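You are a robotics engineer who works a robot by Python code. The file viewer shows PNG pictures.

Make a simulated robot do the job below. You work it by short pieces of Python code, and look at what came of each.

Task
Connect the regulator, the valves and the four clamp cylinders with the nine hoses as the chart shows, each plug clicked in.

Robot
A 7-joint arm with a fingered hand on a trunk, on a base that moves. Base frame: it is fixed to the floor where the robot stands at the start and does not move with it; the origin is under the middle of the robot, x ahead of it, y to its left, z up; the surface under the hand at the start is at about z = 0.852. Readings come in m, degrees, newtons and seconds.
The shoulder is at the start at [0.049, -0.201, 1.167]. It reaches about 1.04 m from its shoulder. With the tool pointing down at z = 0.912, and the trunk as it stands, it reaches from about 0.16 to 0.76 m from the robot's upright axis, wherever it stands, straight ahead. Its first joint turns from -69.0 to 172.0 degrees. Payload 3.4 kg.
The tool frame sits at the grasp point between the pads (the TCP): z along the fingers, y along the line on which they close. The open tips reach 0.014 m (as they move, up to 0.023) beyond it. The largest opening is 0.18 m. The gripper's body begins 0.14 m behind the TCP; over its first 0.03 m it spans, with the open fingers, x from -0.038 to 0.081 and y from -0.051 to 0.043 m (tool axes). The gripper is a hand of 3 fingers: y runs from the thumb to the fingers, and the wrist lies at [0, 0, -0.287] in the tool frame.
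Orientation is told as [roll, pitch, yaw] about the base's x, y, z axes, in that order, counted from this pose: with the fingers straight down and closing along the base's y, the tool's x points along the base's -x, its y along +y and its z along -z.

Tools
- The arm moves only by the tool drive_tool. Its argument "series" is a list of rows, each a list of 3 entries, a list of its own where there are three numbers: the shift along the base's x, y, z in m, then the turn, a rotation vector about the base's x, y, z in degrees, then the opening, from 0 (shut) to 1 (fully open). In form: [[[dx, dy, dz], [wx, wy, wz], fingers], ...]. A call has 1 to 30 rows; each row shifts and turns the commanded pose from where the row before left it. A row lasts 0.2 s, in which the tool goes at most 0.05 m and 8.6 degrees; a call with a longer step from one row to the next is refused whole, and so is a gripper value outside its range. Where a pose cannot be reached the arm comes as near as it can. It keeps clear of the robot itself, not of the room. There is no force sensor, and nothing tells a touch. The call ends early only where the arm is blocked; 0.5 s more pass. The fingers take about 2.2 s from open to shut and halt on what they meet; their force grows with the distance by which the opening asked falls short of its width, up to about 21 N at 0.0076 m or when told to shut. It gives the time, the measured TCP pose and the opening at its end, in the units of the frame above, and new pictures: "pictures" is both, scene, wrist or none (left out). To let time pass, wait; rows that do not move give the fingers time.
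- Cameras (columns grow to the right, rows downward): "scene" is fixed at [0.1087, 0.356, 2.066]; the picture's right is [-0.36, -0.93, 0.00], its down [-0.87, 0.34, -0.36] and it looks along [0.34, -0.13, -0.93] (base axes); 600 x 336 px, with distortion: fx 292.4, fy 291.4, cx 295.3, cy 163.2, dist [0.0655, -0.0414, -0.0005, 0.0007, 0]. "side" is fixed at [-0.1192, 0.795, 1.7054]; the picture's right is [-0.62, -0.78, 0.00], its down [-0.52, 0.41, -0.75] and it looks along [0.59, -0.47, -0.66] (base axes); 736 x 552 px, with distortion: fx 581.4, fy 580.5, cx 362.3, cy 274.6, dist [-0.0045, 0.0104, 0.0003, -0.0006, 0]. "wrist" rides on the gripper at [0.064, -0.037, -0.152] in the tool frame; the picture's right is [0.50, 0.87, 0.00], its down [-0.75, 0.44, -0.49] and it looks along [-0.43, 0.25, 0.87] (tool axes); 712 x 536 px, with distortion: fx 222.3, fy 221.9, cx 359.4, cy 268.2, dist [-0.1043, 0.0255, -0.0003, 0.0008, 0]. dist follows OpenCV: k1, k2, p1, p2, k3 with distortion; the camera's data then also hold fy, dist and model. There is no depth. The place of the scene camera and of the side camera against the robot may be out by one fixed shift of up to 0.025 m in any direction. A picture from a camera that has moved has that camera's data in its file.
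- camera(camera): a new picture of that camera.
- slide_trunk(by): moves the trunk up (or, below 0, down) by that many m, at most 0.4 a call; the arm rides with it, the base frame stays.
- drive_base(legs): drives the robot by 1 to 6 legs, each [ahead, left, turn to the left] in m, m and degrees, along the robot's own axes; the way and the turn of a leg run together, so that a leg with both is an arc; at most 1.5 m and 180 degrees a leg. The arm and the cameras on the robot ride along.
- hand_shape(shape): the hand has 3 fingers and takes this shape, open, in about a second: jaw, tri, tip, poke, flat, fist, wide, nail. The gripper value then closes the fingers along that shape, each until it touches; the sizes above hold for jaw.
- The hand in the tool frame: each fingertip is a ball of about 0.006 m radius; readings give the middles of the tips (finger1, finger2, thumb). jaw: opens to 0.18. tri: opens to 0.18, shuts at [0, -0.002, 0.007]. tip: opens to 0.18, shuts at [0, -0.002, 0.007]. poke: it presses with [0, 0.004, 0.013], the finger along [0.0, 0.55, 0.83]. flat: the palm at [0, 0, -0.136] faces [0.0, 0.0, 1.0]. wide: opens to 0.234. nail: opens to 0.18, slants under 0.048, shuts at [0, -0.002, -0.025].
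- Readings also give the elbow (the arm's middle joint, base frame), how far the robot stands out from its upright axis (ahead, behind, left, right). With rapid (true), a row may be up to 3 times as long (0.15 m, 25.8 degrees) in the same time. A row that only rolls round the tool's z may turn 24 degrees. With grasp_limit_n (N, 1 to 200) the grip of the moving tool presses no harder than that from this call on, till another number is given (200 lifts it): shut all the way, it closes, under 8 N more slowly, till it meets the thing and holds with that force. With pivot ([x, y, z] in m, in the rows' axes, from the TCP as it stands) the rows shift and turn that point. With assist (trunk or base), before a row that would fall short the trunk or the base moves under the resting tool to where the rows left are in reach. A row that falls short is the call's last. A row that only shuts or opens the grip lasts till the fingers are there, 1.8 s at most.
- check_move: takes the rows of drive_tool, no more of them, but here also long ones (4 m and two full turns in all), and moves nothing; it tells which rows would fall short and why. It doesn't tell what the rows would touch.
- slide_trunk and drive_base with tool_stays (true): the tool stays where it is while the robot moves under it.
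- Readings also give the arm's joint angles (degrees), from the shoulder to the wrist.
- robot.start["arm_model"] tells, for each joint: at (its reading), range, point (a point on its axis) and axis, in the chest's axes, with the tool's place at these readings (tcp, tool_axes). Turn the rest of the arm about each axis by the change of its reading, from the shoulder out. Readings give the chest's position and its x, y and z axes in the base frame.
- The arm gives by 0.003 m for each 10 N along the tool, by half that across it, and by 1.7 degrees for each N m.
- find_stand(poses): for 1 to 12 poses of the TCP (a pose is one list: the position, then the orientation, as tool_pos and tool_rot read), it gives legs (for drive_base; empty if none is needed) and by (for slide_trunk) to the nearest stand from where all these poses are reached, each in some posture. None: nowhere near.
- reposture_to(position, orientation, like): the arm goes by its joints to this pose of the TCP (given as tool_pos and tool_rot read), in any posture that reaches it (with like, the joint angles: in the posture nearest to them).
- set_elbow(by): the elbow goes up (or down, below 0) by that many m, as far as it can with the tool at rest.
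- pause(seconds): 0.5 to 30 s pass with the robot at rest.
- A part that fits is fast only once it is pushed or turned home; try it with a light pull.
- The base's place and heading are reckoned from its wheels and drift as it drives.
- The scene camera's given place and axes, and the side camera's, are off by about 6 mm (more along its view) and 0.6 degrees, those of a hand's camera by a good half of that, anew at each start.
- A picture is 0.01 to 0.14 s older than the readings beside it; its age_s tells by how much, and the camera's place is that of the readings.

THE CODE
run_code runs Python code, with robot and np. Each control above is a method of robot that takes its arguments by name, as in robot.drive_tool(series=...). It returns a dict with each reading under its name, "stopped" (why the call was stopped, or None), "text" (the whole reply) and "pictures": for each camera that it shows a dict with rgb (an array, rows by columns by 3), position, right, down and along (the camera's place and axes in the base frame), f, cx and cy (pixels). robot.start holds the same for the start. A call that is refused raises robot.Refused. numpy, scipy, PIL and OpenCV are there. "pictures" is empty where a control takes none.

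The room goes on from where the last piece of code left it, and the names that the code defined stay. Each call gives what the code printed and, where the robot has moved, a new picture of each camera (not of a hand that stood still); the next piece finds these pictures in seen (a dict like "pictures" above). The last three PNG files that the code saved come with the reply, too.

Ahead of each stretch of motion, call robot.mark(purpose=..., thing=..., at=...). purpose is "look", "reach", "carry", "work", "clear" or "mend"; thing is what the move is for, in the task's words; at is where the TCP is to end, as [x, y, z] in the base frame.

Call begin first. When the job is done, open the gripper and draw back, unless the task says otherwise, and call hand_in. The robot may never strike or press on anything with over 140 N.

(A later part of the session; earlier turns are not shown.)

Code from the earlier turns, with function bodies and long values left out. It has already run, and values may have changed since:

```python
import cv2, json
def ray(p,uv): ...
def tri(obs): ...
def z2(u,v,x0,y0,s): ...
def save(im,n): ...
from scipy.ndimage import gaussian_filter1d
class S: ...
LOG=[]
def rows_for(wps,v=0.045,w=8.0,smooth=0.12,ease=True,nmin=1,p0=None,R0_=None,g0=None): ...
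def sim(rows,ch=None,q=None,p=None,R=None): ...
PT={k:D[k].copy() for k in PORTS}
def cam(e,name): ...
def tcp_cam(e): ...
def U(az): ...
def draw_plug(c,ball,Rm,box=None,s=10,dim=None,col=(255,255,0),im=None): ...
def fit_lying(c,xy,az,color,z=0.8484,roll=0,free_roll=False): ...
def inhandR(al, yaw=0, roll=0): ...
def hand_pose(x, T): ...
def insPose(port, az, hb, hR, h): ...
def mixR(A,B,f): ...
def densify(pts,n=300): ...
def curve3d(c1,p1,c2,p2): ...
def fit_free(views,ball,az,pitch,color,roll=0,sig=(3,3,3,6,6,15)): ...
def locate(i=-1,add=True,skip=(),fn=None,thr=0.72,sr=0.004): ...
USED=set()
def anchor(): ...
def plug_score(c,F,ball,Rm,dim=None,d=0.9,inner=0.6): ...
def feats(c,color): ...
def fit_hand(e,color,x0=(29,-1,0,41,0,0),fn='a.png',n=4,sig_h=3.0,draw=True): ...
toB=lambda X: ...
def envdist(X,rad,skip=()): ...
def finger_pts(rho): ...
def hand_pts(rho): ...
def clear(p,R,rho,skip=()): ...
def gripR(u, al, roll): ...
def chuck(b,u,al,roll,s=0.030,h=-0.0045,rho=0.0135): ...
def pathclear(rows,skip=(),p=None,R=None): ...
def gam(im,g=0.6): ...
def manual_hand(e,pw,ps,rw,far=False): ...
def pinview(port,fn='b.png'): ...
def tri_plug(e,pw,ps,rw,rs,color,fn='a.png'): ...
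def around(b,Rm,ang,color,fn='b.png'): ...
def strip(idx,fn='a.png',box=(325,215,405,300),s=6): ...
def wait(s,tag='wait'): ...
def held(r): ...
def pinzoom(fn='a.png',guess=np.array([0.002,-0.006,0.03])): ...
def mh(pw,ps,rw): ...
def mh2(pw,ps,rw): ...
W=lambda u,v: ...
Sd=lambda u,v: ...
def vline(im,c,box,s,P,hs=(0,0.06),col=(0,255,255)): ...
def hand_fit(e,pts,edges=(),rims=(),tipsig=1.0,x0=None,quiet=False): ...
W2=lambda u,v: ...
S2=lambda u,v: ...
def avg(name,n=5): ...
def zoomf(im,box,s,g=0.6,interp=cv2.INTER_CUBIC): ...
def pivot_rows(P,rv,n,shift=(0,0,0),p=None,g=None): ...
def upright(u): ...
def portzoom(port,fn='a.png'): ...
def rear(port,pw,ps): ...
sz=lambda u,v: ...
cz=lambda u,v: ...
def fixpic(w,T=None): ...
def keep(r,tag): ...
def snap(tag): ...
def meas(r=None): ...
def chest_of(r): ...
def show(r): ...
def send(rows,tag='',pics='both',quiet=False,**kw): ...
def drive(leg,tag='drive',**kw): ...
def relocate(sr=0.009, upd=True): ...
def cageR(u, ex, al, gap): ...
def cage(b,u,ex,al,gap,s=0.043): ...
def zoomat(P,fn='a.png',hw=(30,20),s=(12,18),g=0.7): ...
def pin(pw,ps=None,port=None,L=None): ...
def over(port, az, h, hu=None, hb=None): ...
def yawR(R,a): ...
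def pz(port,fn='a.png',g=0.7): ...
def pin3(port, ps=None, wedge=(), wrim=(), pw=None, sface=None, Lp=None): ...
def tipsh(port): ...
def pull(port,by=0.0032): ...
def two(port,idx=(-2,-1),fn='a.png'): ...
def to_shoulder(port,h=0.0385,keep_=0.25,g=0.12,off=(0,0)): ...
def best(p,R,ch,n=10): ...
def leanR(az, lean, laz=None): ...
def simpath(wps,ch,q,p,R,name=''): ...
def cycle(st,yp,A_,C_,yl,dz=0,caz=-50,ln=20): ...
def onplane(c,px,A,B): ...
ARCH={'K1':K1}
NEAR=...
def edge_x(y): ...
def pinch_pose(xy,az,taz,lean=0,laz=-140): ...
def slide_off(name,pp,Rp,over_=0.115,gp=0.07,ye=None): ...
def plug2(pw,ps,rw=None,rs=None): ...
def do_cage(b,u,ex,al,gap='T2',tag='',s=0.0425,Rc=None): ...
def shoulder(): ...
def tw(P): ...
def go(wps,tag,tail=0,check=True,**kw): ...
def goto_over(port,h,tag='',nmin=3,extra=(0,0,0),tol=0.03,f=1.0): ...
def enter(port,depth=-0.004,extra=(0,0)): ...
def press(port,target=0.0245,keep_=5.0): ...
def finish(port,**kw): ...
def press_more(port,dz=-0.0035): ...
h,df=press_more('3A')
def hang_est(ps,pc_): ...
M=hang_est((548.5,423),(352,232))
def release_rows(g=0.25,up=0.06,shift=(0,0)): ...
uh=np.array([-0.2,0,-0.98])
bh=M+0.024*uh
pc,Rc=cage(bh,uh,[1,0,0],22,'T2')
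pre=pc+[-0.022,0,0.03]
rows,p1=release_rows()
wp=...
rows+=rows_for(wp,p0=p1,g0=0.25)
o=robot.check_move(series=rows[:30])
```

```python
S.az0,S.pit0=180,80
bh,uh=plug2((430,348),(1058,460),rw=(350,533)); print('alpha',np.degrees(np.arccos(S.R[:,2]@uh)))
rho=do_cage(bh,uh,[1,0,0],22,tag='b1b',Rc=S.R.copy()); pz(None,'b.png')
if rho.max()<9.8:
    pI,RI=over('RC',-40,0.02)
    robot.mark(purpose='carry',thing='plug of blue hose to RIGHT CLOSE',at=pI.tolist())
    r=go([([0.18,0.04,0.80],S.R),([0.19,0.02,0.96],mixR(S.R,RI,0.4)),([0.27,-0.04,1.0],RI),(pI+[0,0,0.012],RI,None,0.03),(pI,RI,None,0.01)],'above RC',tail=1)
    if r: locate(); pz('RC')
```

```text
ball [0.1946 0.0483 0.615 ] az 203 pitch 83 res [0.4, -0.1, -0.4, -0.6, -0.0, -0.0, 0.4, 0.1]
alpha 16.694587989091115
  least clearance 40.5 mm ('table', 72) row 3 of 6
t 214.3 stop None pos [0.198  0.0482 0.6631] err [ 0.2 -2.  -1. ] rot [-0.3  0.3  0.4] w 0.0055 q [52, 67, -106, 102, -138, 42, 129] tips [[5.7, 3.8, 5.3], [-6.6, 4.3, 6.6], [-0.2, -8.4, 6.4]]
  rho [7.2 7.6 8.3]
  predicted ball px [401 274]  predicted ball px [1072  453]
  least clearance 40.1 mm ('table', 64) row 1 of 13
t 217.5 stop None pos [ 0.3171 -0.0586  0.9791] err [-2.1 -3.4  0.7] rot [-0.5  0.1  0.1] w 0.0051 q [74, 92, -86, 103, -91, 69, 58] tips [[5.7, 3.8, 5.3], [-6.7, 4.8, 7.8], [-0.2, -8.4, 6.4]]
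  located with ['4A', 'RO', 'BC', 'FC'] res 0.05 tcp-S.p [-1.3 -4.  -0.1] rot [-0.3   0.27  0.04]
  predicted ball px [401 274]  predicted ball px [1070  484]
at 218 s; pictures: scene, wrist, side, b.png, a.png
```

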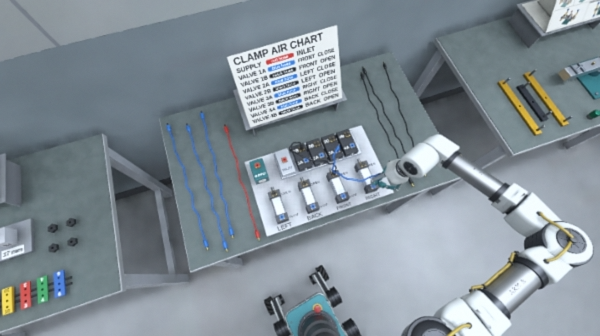

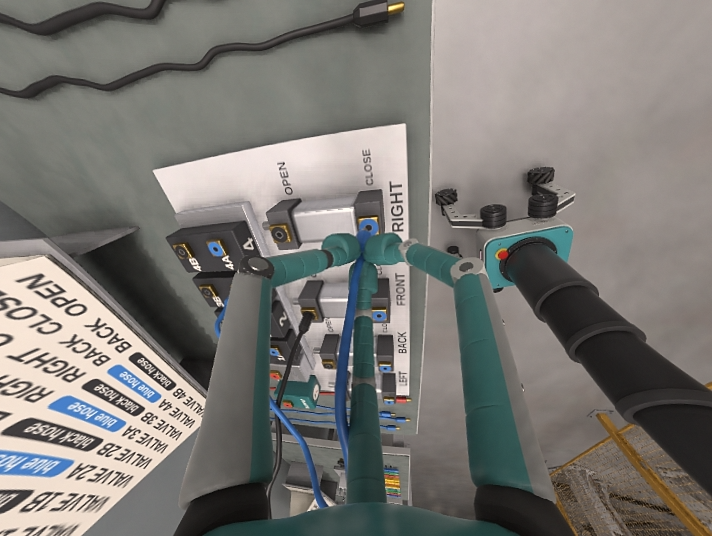

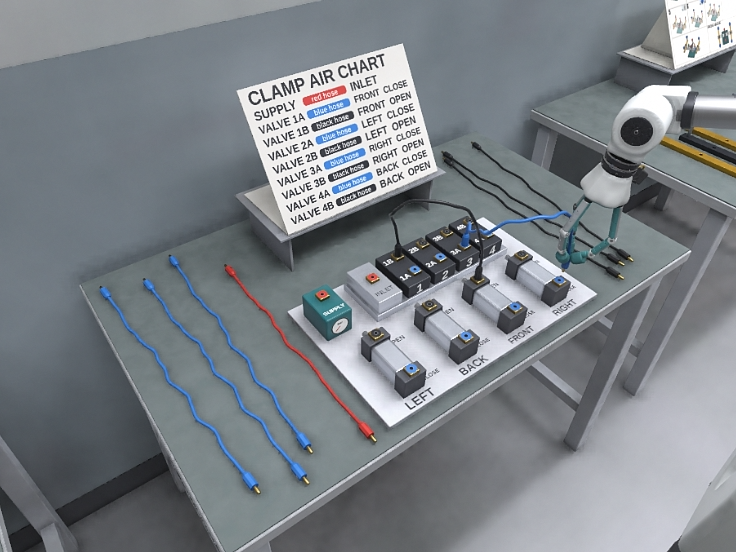

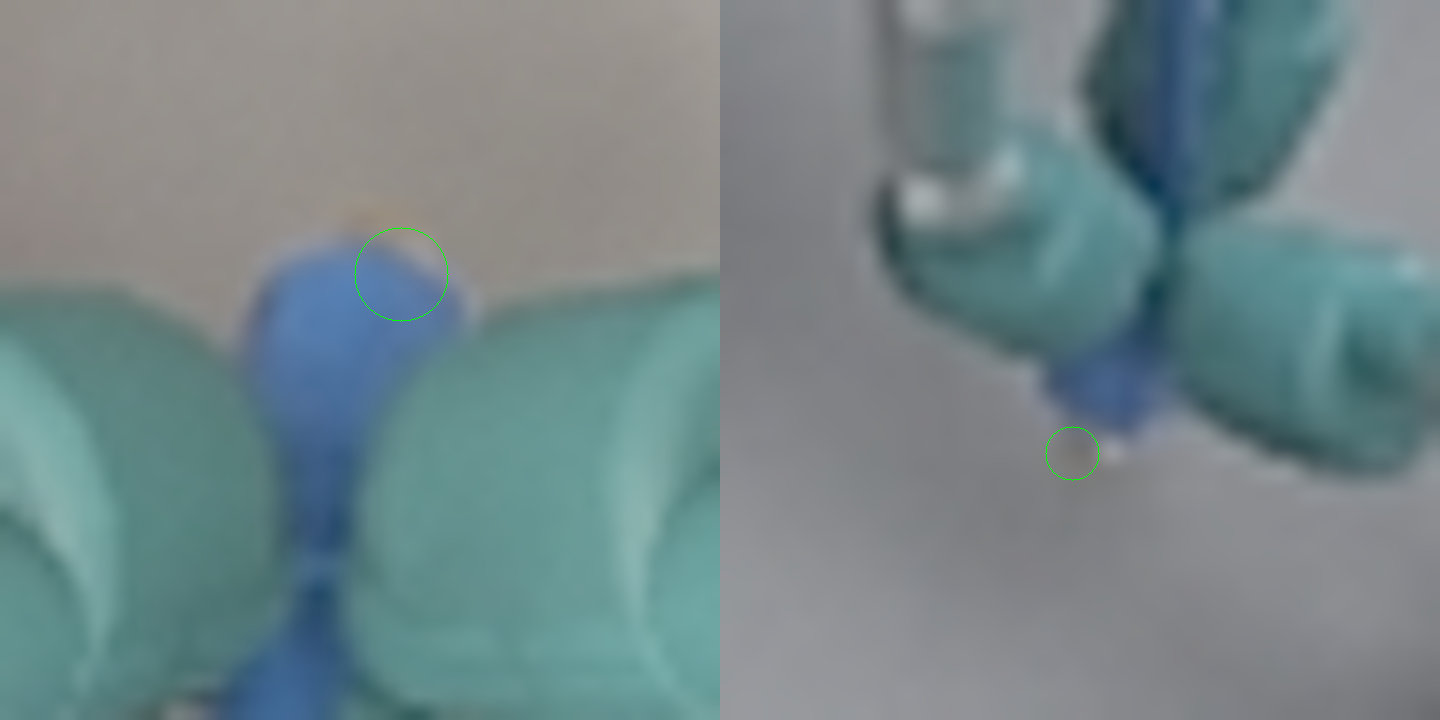

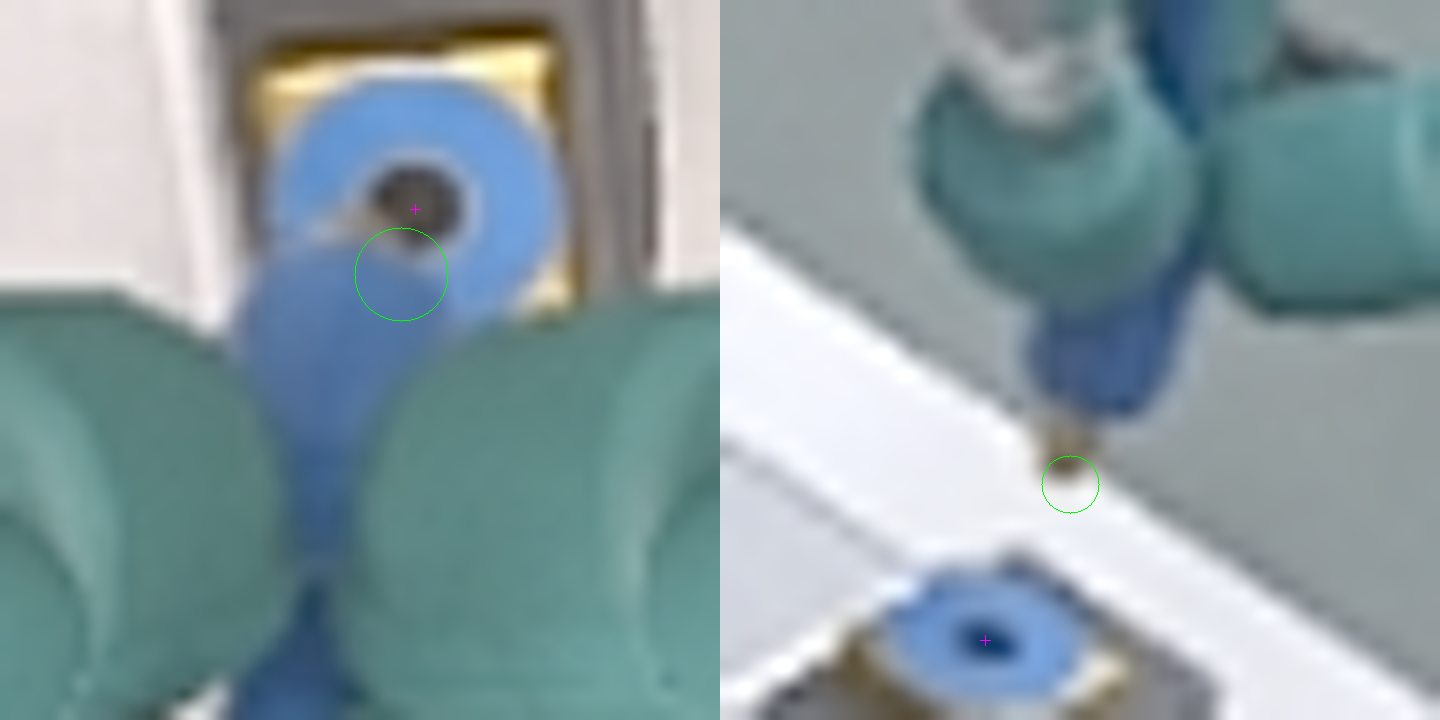

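```python
pin3('RC',ps=(1066,452),pw=(372,243),wrim=[(250,275),(320,240),(440,280)])
robot.mark(purpose='work',thing='plug of blue hose into RIGHT CLOSE',at=(PT['RC']+[0,0,0.04]).tolist())
goto_over('RC',0.0055)
```

```text
hb [ 7.4 -0.4 51.4] L 45.3 alpha 9.8 axis [ 0.032 -0.059 -0.998] ball-port [ 0.4 -6.7 20.2] sd [0.27 0.33 0.53] res [-0.2, -0.4, 0.1, 0.7, 1.1, -1.4, 0.3, 0.9, -0.1, -0.4]
t 218.7 stop None pos [ 0.3191 -0.0542  0.9649] err [-0.   1.4  1.2] rot [-0.  -0.2 -0. ] w 0.0051 q [72, 90, -87, 99, -87, 68, 55] tips [[5.7, 3.8, 5.3], [-6.7, 4.8, 7.8], [-0.2, -8.4, 6.4]]
  located with ['4A', 'RO', 'FC'] res 0.12 tcp-S.p [0.5 0.5 0.4] rot [ 0.04 -0.34 -0.04]
  ball-port [0.8 0.5 5.9] axis [ 0.006  0.001 -1.   ]
  predicted ball px [394 260]  predicted ball px [1069  475]
at 219 s; pictures: scene, wrist, side, a.png
```

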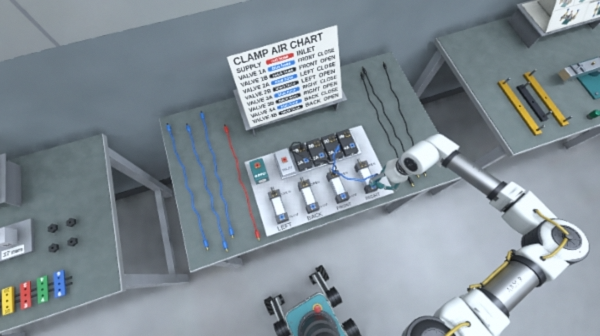

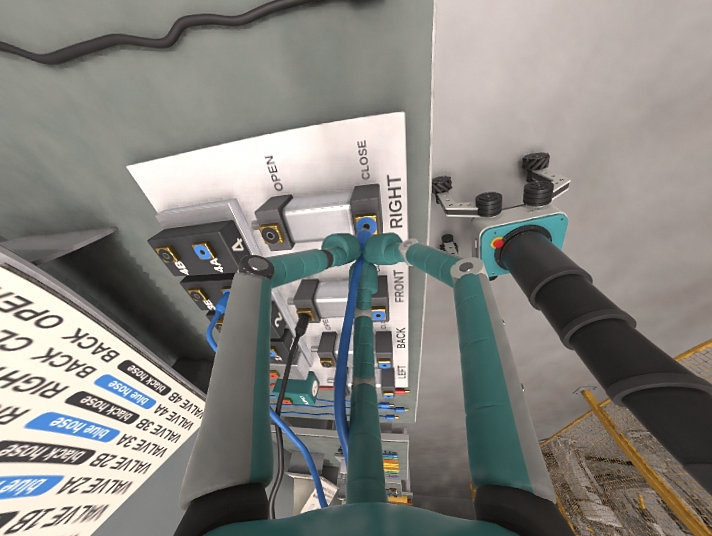

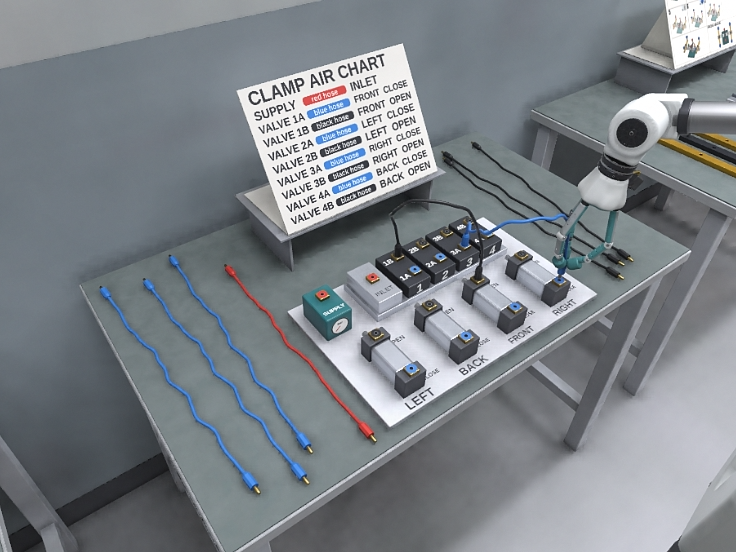

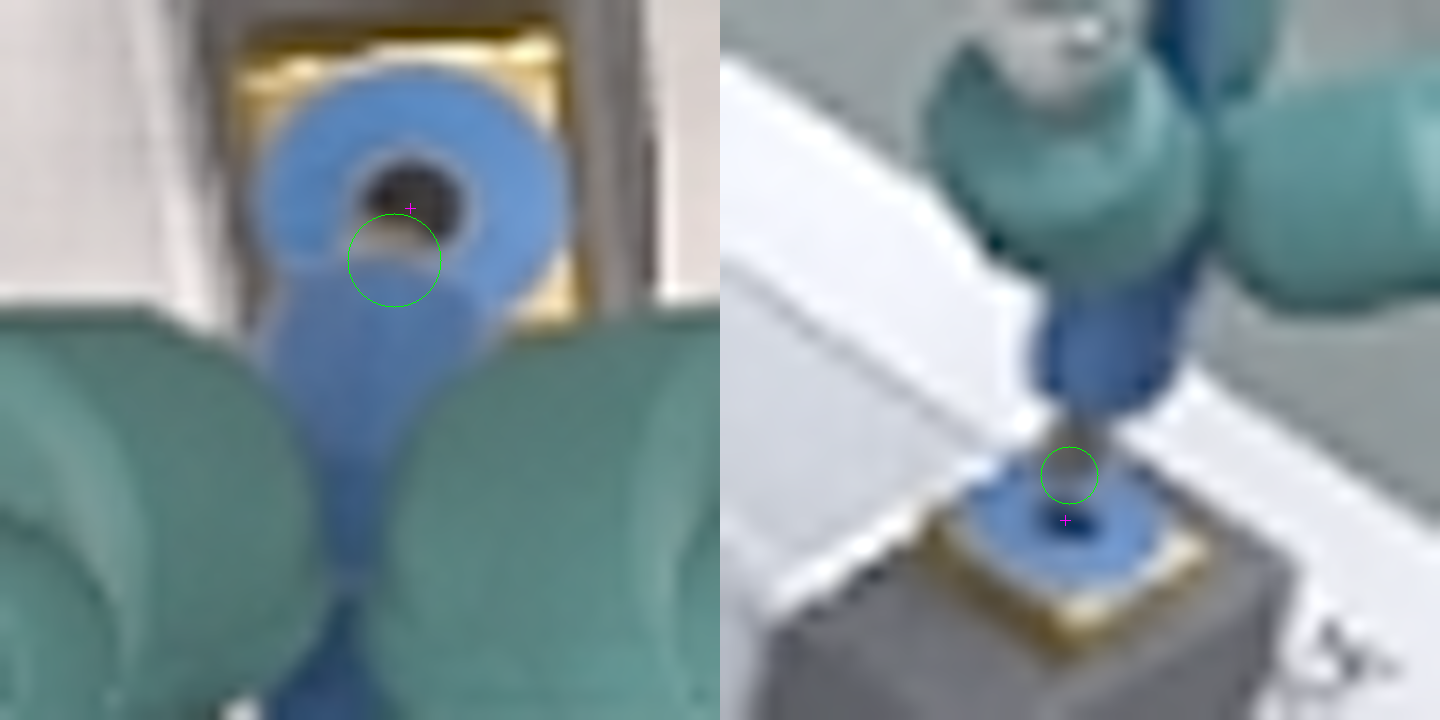

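```python
def finish(port,target=0.0215,**kw):
    give=enter(port,**kw)
    if give<0.0022:
        h,df=press(port,target=target)
        if h>=32.6 and df>0.005: h,df=press_more(port)
        if 28.5<h<32.6 and df>0.004: pull(port)
        two(port)
_pz=pz
def enter(port,depth=-0.004,extra=(0,0)):
    e=LOG[-1]; p,R=e['tcp']; d=PT[port]-(p+R@S.hb); d[:2]+=extra; S.p=p.copy(); S.R=R.copy()
    dz=d[2]+depth; z1=min(0,d[2]+0.0042); n=int(np.ceil((z1-dz)/0.003))
    rows=[[[d[0],d[1],z1],[0,0,0],S.g]]+[[[0,0,(dz-z1)/n],[0,0,0],S.g]]*n
    r=send(rows,'enter '+port,quiet=True); locate(skip=(port,)); p,R=LOG[-1]['tcp']; give=p[2]-S.p[2]; print('  entered: ball-port',((p+R@S.hb-PT[port])*1e3).round(1),'give %.1f'%(give*1e3))
    if give>=0.0022: pz(port,'b.png')
    return give
finish('RC')
```

```text
located with ['3B', '4A', 'RO'] res 0.23 tcp-S.p [-0.5 -0.4  2.1] rot [-0.04  0.09  0.05]
  entered: ball-port [-0.6 -0.4 -1.9] give 2.1
  located with ['2B', '4B', '4A', 'RO', 'BC'] res 0.11 tcp-S.p [0.5 0.3 9.1] rot [ 0.12 -0.05 -0.03]
  pressed: tips [ 0.8  0.6 30.6] give 9.1 mm rho [8.2 7.5 8. ]
  located with ['2B', '3B', '4B', '4A', 'RO'] res 0.11 tcp-S.p [ 0.7 -0.2 -2. ] rot [0.09 0.24 0.05]
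  pulled: tips [ 1.   0.1 32.8] give -2.0 mm
at 223 s; pictures: scene, wrist, side, a.png
```

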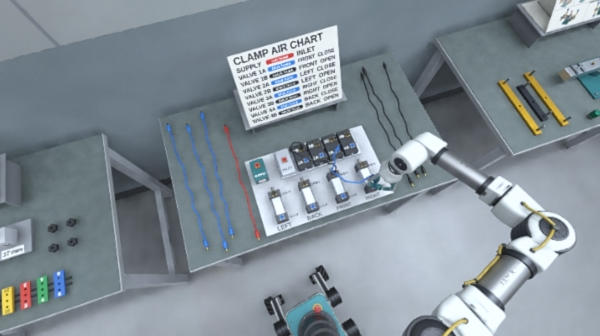

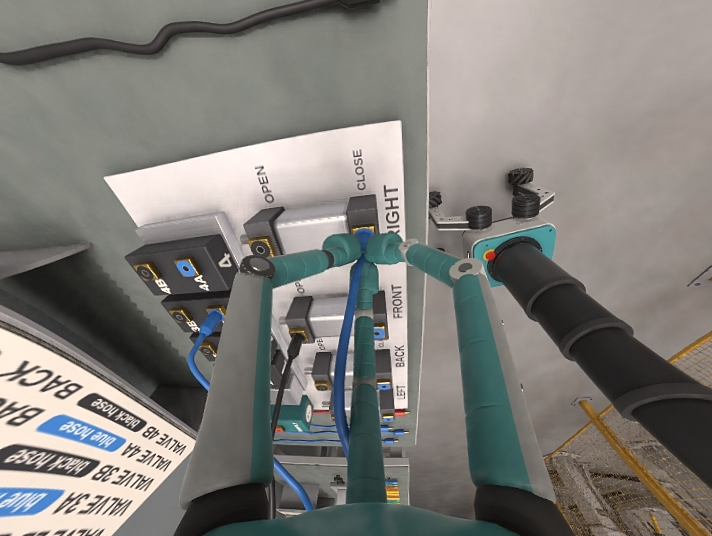

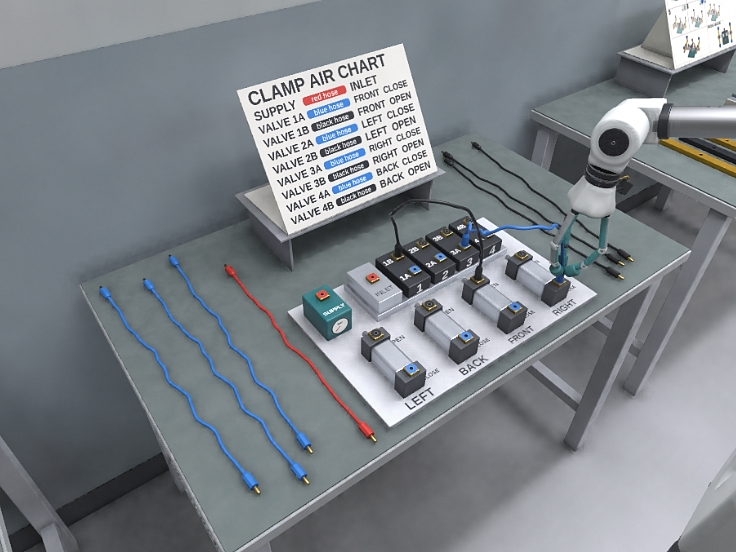

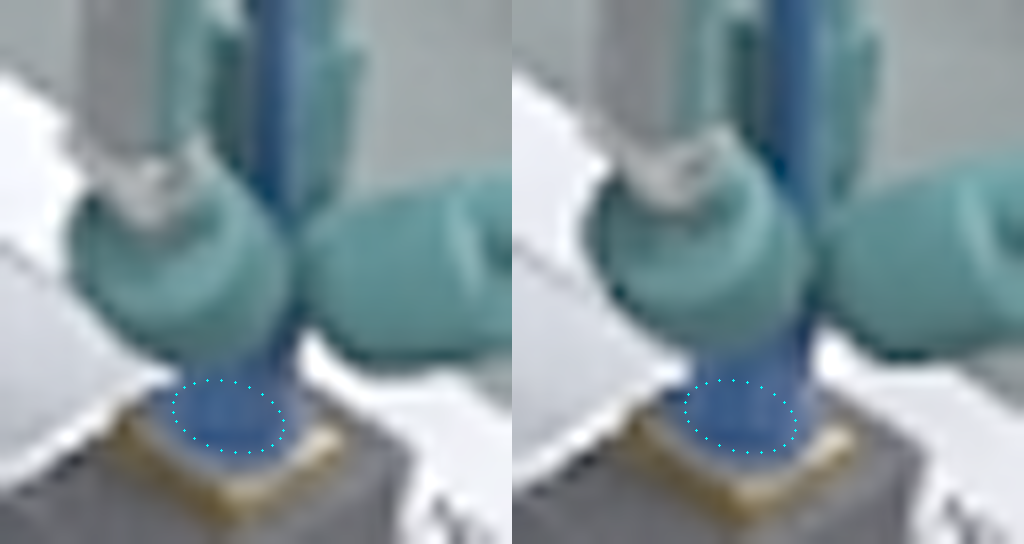

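```python
USED.add('RC')
def back_rows(az,dist=0.05,up=0.02,g=0.32):
    d=U(az); rows=[[[0,0,-0.002],[0,0,0],0.18],[(0.004*d+[0,0,0.003]).tolist(),[0,0,0],g]]; p1=S.p+0.004*d+[0,0,0.001]
    return rows,p1,(p1+dist*d+[0,0,up],S.R,g,0.02)
def run(rows,tag,**kw):
    pathclear(rows); o=robot.check_move(series=rows[:30])
    if 'every row' not in o['text']: print('NOT SENT',o['text'][:700]); sim(rows); return None
    return send(rows,tag,**kw)
def slide_off(name,pp,Rp,over_=0.11,gp=0.07,ye=None,dyaw=8,gap='T2'):
    ye=pp[1] if ye is None else ye
    rows=rows_for([(pp,Rp,0.17,0.014)],nmin=3)+[[[0,0,0],[0,0,0],0.12],[[0,0,0],[0,0,0],gp]]
    send(rows,'pinch '+name,pics=None)
    end=np.array([edge_x(ye)-over_+0.0245,ye,pp[2]+0.002])
    robot.mark(purpose='carry',thing='slide hose end over the table edge',at=end.tolist())
    send(rows_for([(pp+[-0.012,0,0.004],Rp,gp,0.012),(end,yawR(Rp,dyaw),gp,0.035)]),'dragged '+name,pics='wrist',quiet=True)
    u=np.array([-0.72,0,-0.69]); b=np.array([edge_x(ye)-0.088*over_/0.115,ye-0.005,0.774]); pc,Rc=cage(b,u,[1,0,0],32,gap)
    robot.mark(purpose='reach',thing='plug at its shoulder',at=pc.tolist())
    rows=[[[0,0,0],[0,0,0],0.2]]+rows_for([(pc+[-0.008,0,0.03],Rc,0.2)],v=0.015,g0=0.2)+[[[0,0,0],[0,0,0],0.2]]*2
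    send(rows,'drooped '+name); e=LOG[-1]; e['cam']=cam(e,'wrist'); e['tcp']=tcp_cam(e); zoomat(b-0.025*u,hw=(45,30),s=(8,12))
pp,Rp=pinch_pose(*NEAR['b2'],-82)
robot.mark(purpose='clear',thing='blue hose at RIGHT CLOSE',at=(S.p+0.05*U(205)+[0,0,0.02]).tolist())
rows,p1,w1=back_rows(205,0.06)
r=run(rows+rows_for([w1],p0=p1,g0=0.32,ease=False),'clear RC',pics=None)
robot.mark(purpose='reach',thing='near plug of blue hose for 1A',at=pp.tolist())
r=run(rows_for([([0.22,0.0,1.0],leanR(-45,4,200),0.25),([0.23,0.38,1.0],leanR(-70,0),0.18),([0.34,0.53,0.95],Rp,0.17),(pp+[0,0,0.035],Rp,0.17,0.03)]),'above b2')
if r:
    locate(); e=LOG[-1]; b,Rm,az=fit_lying(e['cam'],*NEAR['b2'],'b',z=0.8476); print(b,az)
    if np.linalg.norm(b[:2]-NEAR['b2'][0])<0.004:
        anchor(); pp,Rp=pinch_pose(b[:2],az,-82); slide_off('b2',pp,Rp)
    else: save(draw_plug(e['cam'],b,Rm,s=7),'a.png')
```

```text
least clearance 26.2 mm ('pRC', 0) row 0 of 6
t 225.5 stop None pos [ 0.2587 -0.0795  0.968 ] err [-3.4  2.3 -1. ] rot [0.2 0.2 0.2] w 0.0573 q [70, 97, -85, 106, -89, 71, 56] tips [[30.5, 17.9, 6.9], [-31.3, 18.9, 7.2], [-0.3, -34.4, 7.1]]
  least clearance 34.1 mm ('table', 48) row 18 of 19
t 230.0 stop None pos [0.3644 0.5493 0.8882] err [-0.1  1.8 -0.4] rot [-0.   0.2  0.4] w 0.0324 q [73, 4, -88, 62, -106, 83, 148] tips [[18.0, 11.5, 7.3], [-18.7, 11.2, 7.1], [-0.4, -22.9, 6.8]]
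  located: too few ports
[0.3394 0.5471 0.8476] 177.9062490619737
t 232.1 stop None pos [0.3623 0.5492 0.8538] err [-1.2  0.1  0.2] rot [-0.   0.2  0.4] w 0.0177 q [71, 3, -89, 59, -107, 80, 147] tips [[6.7, 5.6, 5.1], [-6.4, 5.3, 4.2], [-0.1, -13.3, 5.8]]
t 237.4 stop None pos [0.2097 0.5455 0.841 ] err [-0.1  1.3  0.5] rot [0.3 0.4 0.3] w 0.0355 q [65, 7, -90, 74, -99, 84, 135] tips [[21.0, 12.0, 7.6], [-21.1, 12.1, 7.3], [-0.3, -24.6, 7.3]]
Traceback (most recent call last):
  File "code131", line 29, in <module>
    anchor(); pp,Rp=pinch_pose(b[:2],az,-82); slide_off('b2',pp,Rp)
                                              ~~~~~~~~~^^^^^^^^^^^^
  File "code131", line 19, in slide_off
    send(rows,'drooped '+name); e=LOG[-1]; e['cam']=cam(e,'wrist'); e['tcp']=tcp_cam(e); zoomat(b-0.025*u,hw=(45,30),s=(8,12))
                                                                                         ~~~~~~^^^^^^^^^^^^^^^^^^^^^^^^^^^^^^^
  File "code96", line 11, in zoomat
    save(np.hstack(out),fn)
         ~~~~~~~~~^^^^^
ValueError: all the input array dimensions except for the concatenation axis must match exactly, but along dimension 0, the array at index 0 has size 720 and the array at index 1 has size 612
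at 238 s; pictures: scene, wrist, side
```

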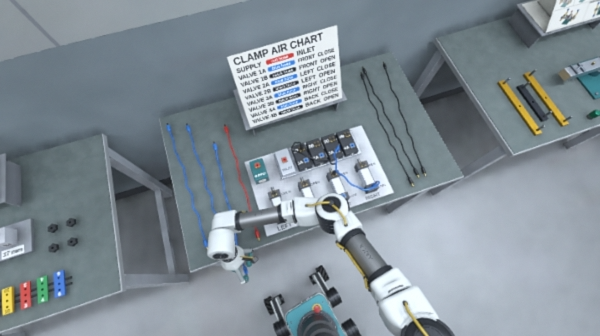

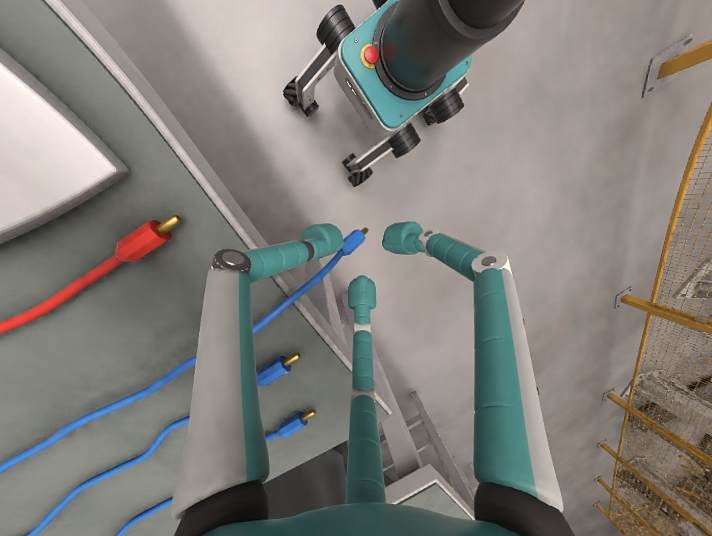

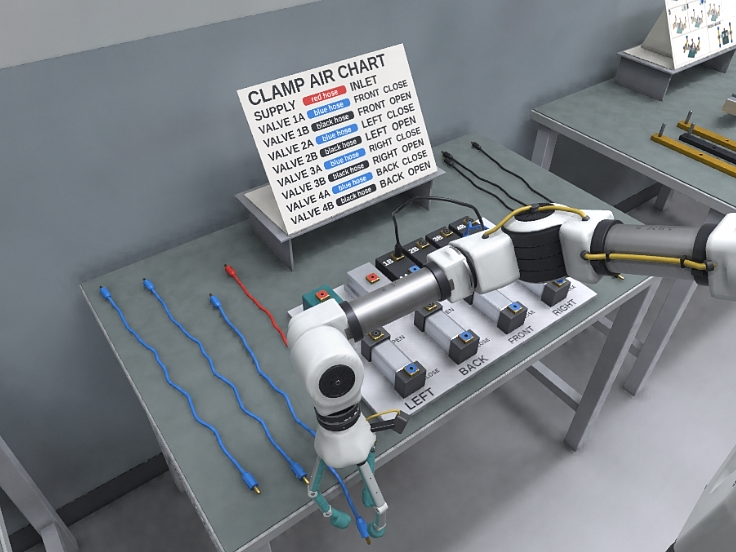

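```python
def zoomf(im,box,s,g=0.6,interp=cv2.INTER_CUBIC):
    P=120; im=np.pad(im,((P,P),(P,P),(0,0))); box=[int(np.clip(v,-P+1,2000))+P for v in box]
    a=cv2.resize(im[box[1]:box[3],box[0]:box[2]].astype(np.float32),None,fx=s,fy=s,interpolation=interp); return (255*(np.clip(a,0,255)/255)**g).astype(np.uint8)
zoomat([0.2,0.54,0.795],hw=(45,30),s=(8,12))
```

```text
at 238 s; pictures: a.png
```

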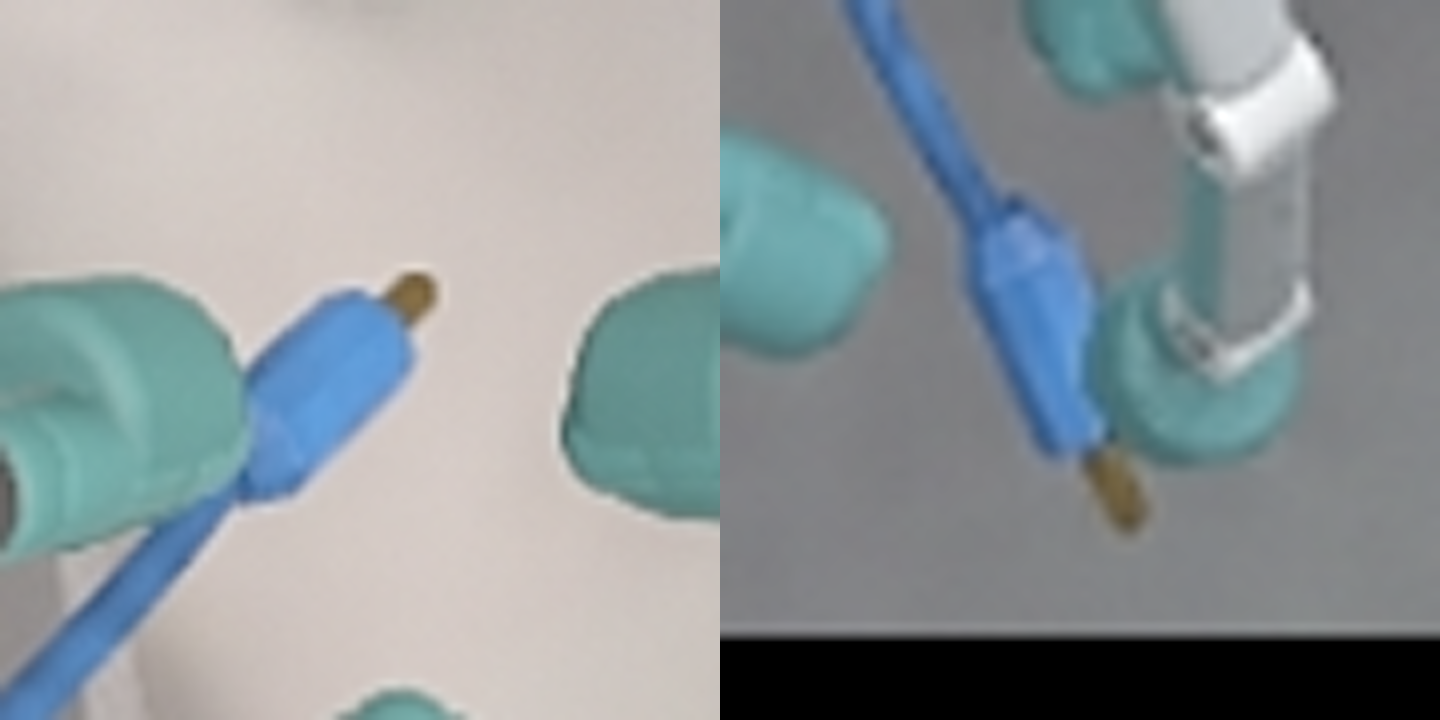

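```python
S.az0,S.pit0=180,45
bh,uh=plug2((416,292),(1126,510),rs=(997,222),rw=(238,482))
rho=do_cage(bh,uh,[1,0,0],30,tag='b2'); pz(None,'b.png')
def forest(e,fn='a.png'):
    A=zoomf(e['pics']['side']['rgb'],(370,175,590,315),4,0.75); B=zoomf(e['pics']['scene']['rgb'],(275,120,395,200),7,0.75); save(np.hstack([A,B]),fn)
FS=lambda q:[z2(u,v,370,175,4) for u,v in q]; FC_=lambda q:[z2(u-880,v,275,120,7) for u,v in q]
eR=[l for l in LOG if l['tag']=='pull RC'][-1]; forest(eR)
```

```text
ball [0.1887 0.5412 0.7772] az 178 pitch 43 res [-0.3, 1.0, 1.5, 0.3, -0.0, -0.1, -0.1, 0.1, -0.0, -0.1]
  least clearance 6.7 mm ('table', 59) row 3 of 6
t 240.9 stop None pos [0.2205 0.5386 0.8102] err [-1.6 -1.  -2.5] rot [-0.2  0.5  0.2] w 0.0066 q [62, 7, -90, 68, -97, 81, 127] tips [[6.2, 3.2, 6.0], [-7.3, 5.6, 6.8], [-0.3, -10.0, 7.0]]
  rho [7.6 9.1 9.6]
  predicted ball px [440 264]  predicted ball px [1155  522]
at 241 s; pictures: scene, wrist, side, b.png, a.png
```

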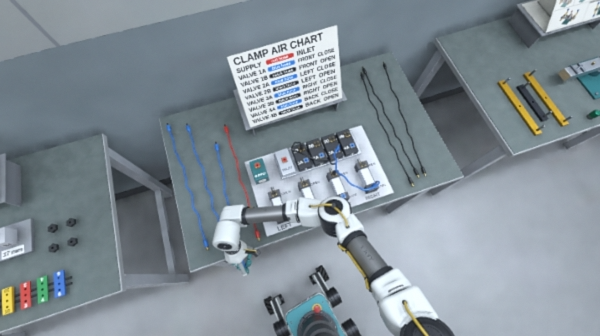

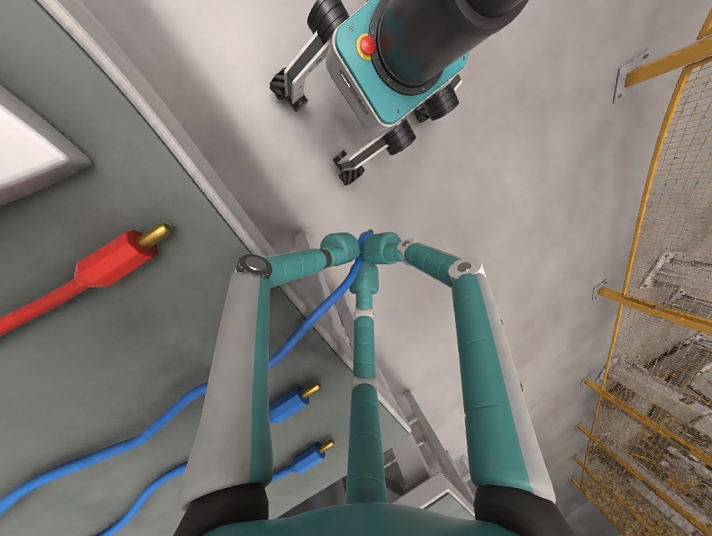

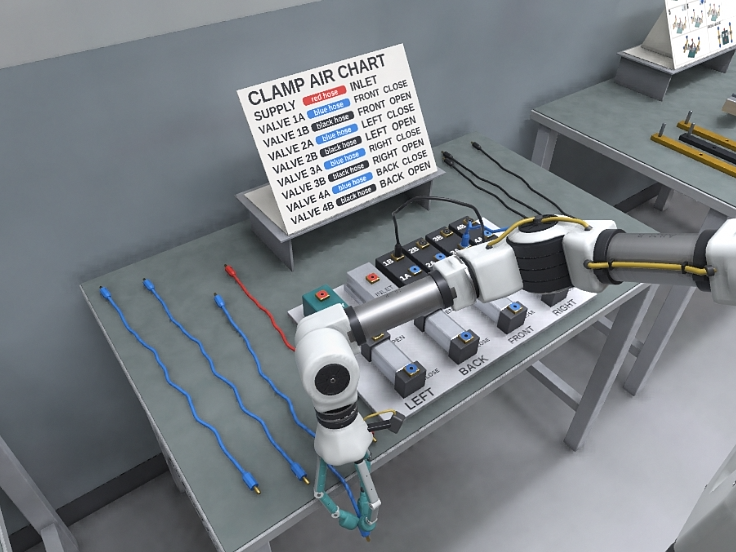

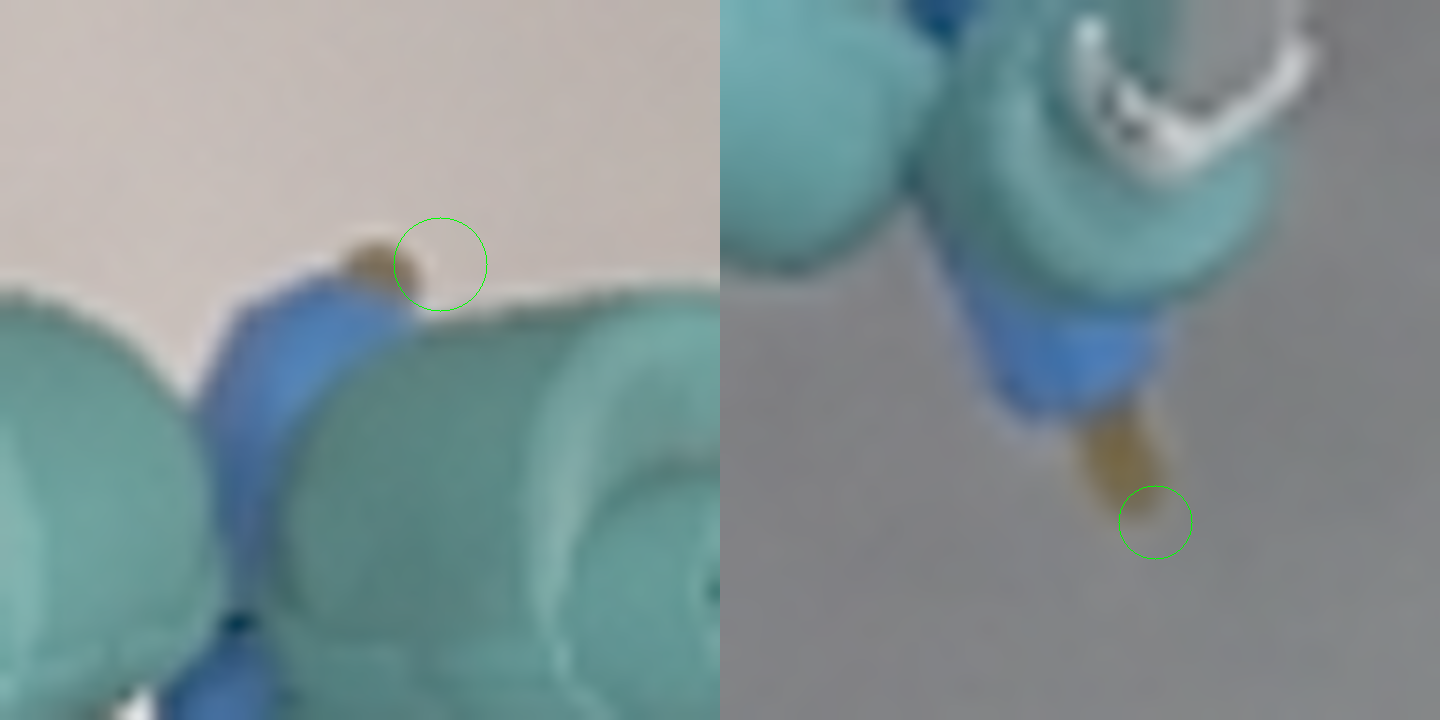

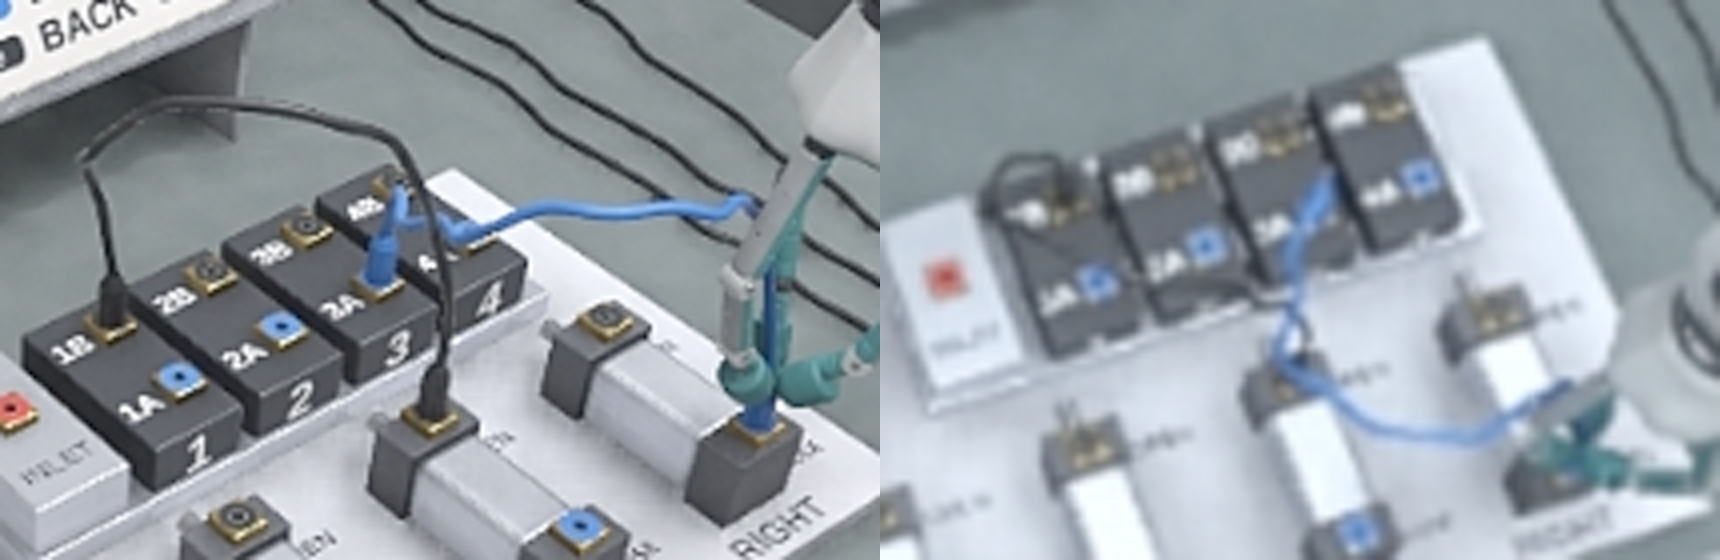

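```python
pin((376,288),(1126,484))
def trace(e,ps,pc_,n=14):
    cs=cam(e,'side'); cc=cam(e,'scene'); A=densify(FS(ps),60); B=densify(FC_(pc_),60); d1=ray(cs,A); d2=ray(cc,B); base=cc['position']-cs['position']
    n_=np.cross(d1[:,None],d2[None]); D=np.abs(n_@base)/np.linalg.norm(n_,axis=2); C=np.full((61,61),np.inf); C[0,0]=0
    for i in range(60):
        for j in range(60): C[i+1,j+1]=D[i,j]+min(C[i,j],C[i,j+1]+0.0005,C[i+1,j]+0.0005)
    i=j=60; pr=[]
    while i>0 and j>0:
        pr.append((i-1,j-1)); k=np.argmin([C[i-1,j-1],C[i-1,j]+0.0005,C[i,j-1]+0.0005]); i,j=[(i-1,j-1),(i-1,j),(i,j-1)][k]
    X=np.array([tri([(cs,A[i]),(cc,B[j])])[0] for i,j in pr[::-1]]); X=gaussian_filter1d(X,2,axis=0,mode='nearest')
    s_=np.r_[0,np.cumsum(np.linalg.norm(np.diff(X,axis=0),axis=1))]; t=np.linspace(0,s_[-1],n); print('  length %.3f'%s_[-1])
    return np.stack([np.interp(t,s_,X[:,k]) for k in range(3)],1)
ARCH['K1']=trace(eR,[(113,285),(100,215),(85,160),(130,118),(175,100),(260,105),(350,125),(405,150),(432,215),(445,300),(437,370)],[(1068,192),(1055,162),(1010,160),(985,195),(1020,235),(1090,275),(1170,285),(1250,290),(1295,300),(1305,335),(1295,365)])
ARCH['B3']=trace(eR,[(382,240),(400,190),(415,220),(460,235),(540,210),(640,207),(715,210),(750,200),(772,270),(768,380)],[(1322,200),(1328,180),(1295,250),(1292,320),(1285,370),(1340,415),(1420,437),(1500,430),(1565,385),(1580,420),(1560,450)])
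for k in ARCH: print(k,ARCH[k].round(3).tolist())
```

```text
hb [ 8.5  4.2 50. ] L 44.5 hu [0.196 0.099 0.976] alpha 12.7 res [[-0.0, 0.1], [0.0, 0.0]] axis [-0.506  0.026 -0.862] 
  length 0.531
  length 0.544
K1 [[0.574, 0.158, 0.944], [0.575, 0.169, 0.983], [0.566, 0.187, 1.018], [0.55, 0.206, 1.051], [0.528, 0.221, 1.081], [0.501, 0.226, 1.112], [0.47, 0.218, 1.136], [0.441, 0.192, 1.136], [0.431, 0.157, 1.117], [0.428, 0.126, 1.092], [0.431, 0.102, 1.059], [0.434, 0.084, 1.023], [0.431, 0.073, 0.983], [0.424, 0.075, 0.944]]
B3 [[0.516, 0.017, 0.941], [0.504, 0.03, 0.978], [0.478, 0.054, 1.001], [0.446, 0.076, 1.016], [0.416, 0.095, 1.038], [0.389, 0.111, 1.065], [0.359, 0.115, 1.094], [0.33, 0.09, 1.103], [0.314, 0.053, 1.094], [0.321, 0.016, 1.077], [0.33, -0.016, 1.052], [0.327, -0.035, 1.015], [0.327, -0.047, 0.975], [0.32, -0.047, 0.939]]
at 241 s; pictures: none, as the robot has not moved
```

```python
def go(wps,tag,tail=0,**kw):
    rows=rows_for(wps,**kw); pathclear(rows); sim(rows)
    o=robot.check_move(series=rows[:30])
    if 'every row' not in o['text']: print('NOT SENT',o['text'][:700]); return None
    return send(rows+[[[0,0,0],[0,0,0],rows[-1][2]]]*tail,tag)
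P1=[0.15,0.52,1.33]; pI,RI=over('1A',76,0.02)
robot.mark(purpose='carry',thing='blue hose to port 1A',at=pI.tolist())
wp=[([0.19,0.535,0.95],leanR(-50,0)),(P1,leanR(0,15,tw(P1))),([0.15,0.36,1.2],leanR(55,6,tw([0.15,0.36]))),([0.23,0.25,1.09],leanR(80,2,180)),([0.36,0.27,1.02],leanR(80,3,0)),([0.455,0.27,1.0],mixR(leanR(80,3,0),RI,0.6)),(pI+[-0.018,0.035,0.008],RI,None,0.025),(pI,RI,None,0.015)]
r=go(wp,'above 1A',tail=1,smooth=0.08)
if r: locate(); pz('1A')
```

```text
least clearance 23.8 mm ('table', 57) row 0 of 36
sim n 36 q [ 83.  36. -92.  41. -79.  90. -65.] worst 0.0001 margin 17 elbow [0.24 0.01 1.3 ]
t 250.2 stop None pos [0.5238 0.1561 0.9781] err [-0.5 -0.4 -3. ] rot [-0.4 -0.1  0.3] w 0.0061 q [78, 36, -79, 44, -90, 93, -63] tips [[6.2, 3.2, 6.0], [-7.3, 5.6, 6.8], [-0.3, -10.0, 7.0]]
  located with ['SUP', 'INL', '2B', '3B', '4B', '4A', 'LO', 'BC', 'FC'] res 0.24 tcp-S.p [ 0.4 -0.8 -3.1] rot [-0.47  0.01  0.22]
  predicted ball px [421 273]  predicted ball px [1095  474]
at 251 s; pictures: scene, wrist, side, a.png
```

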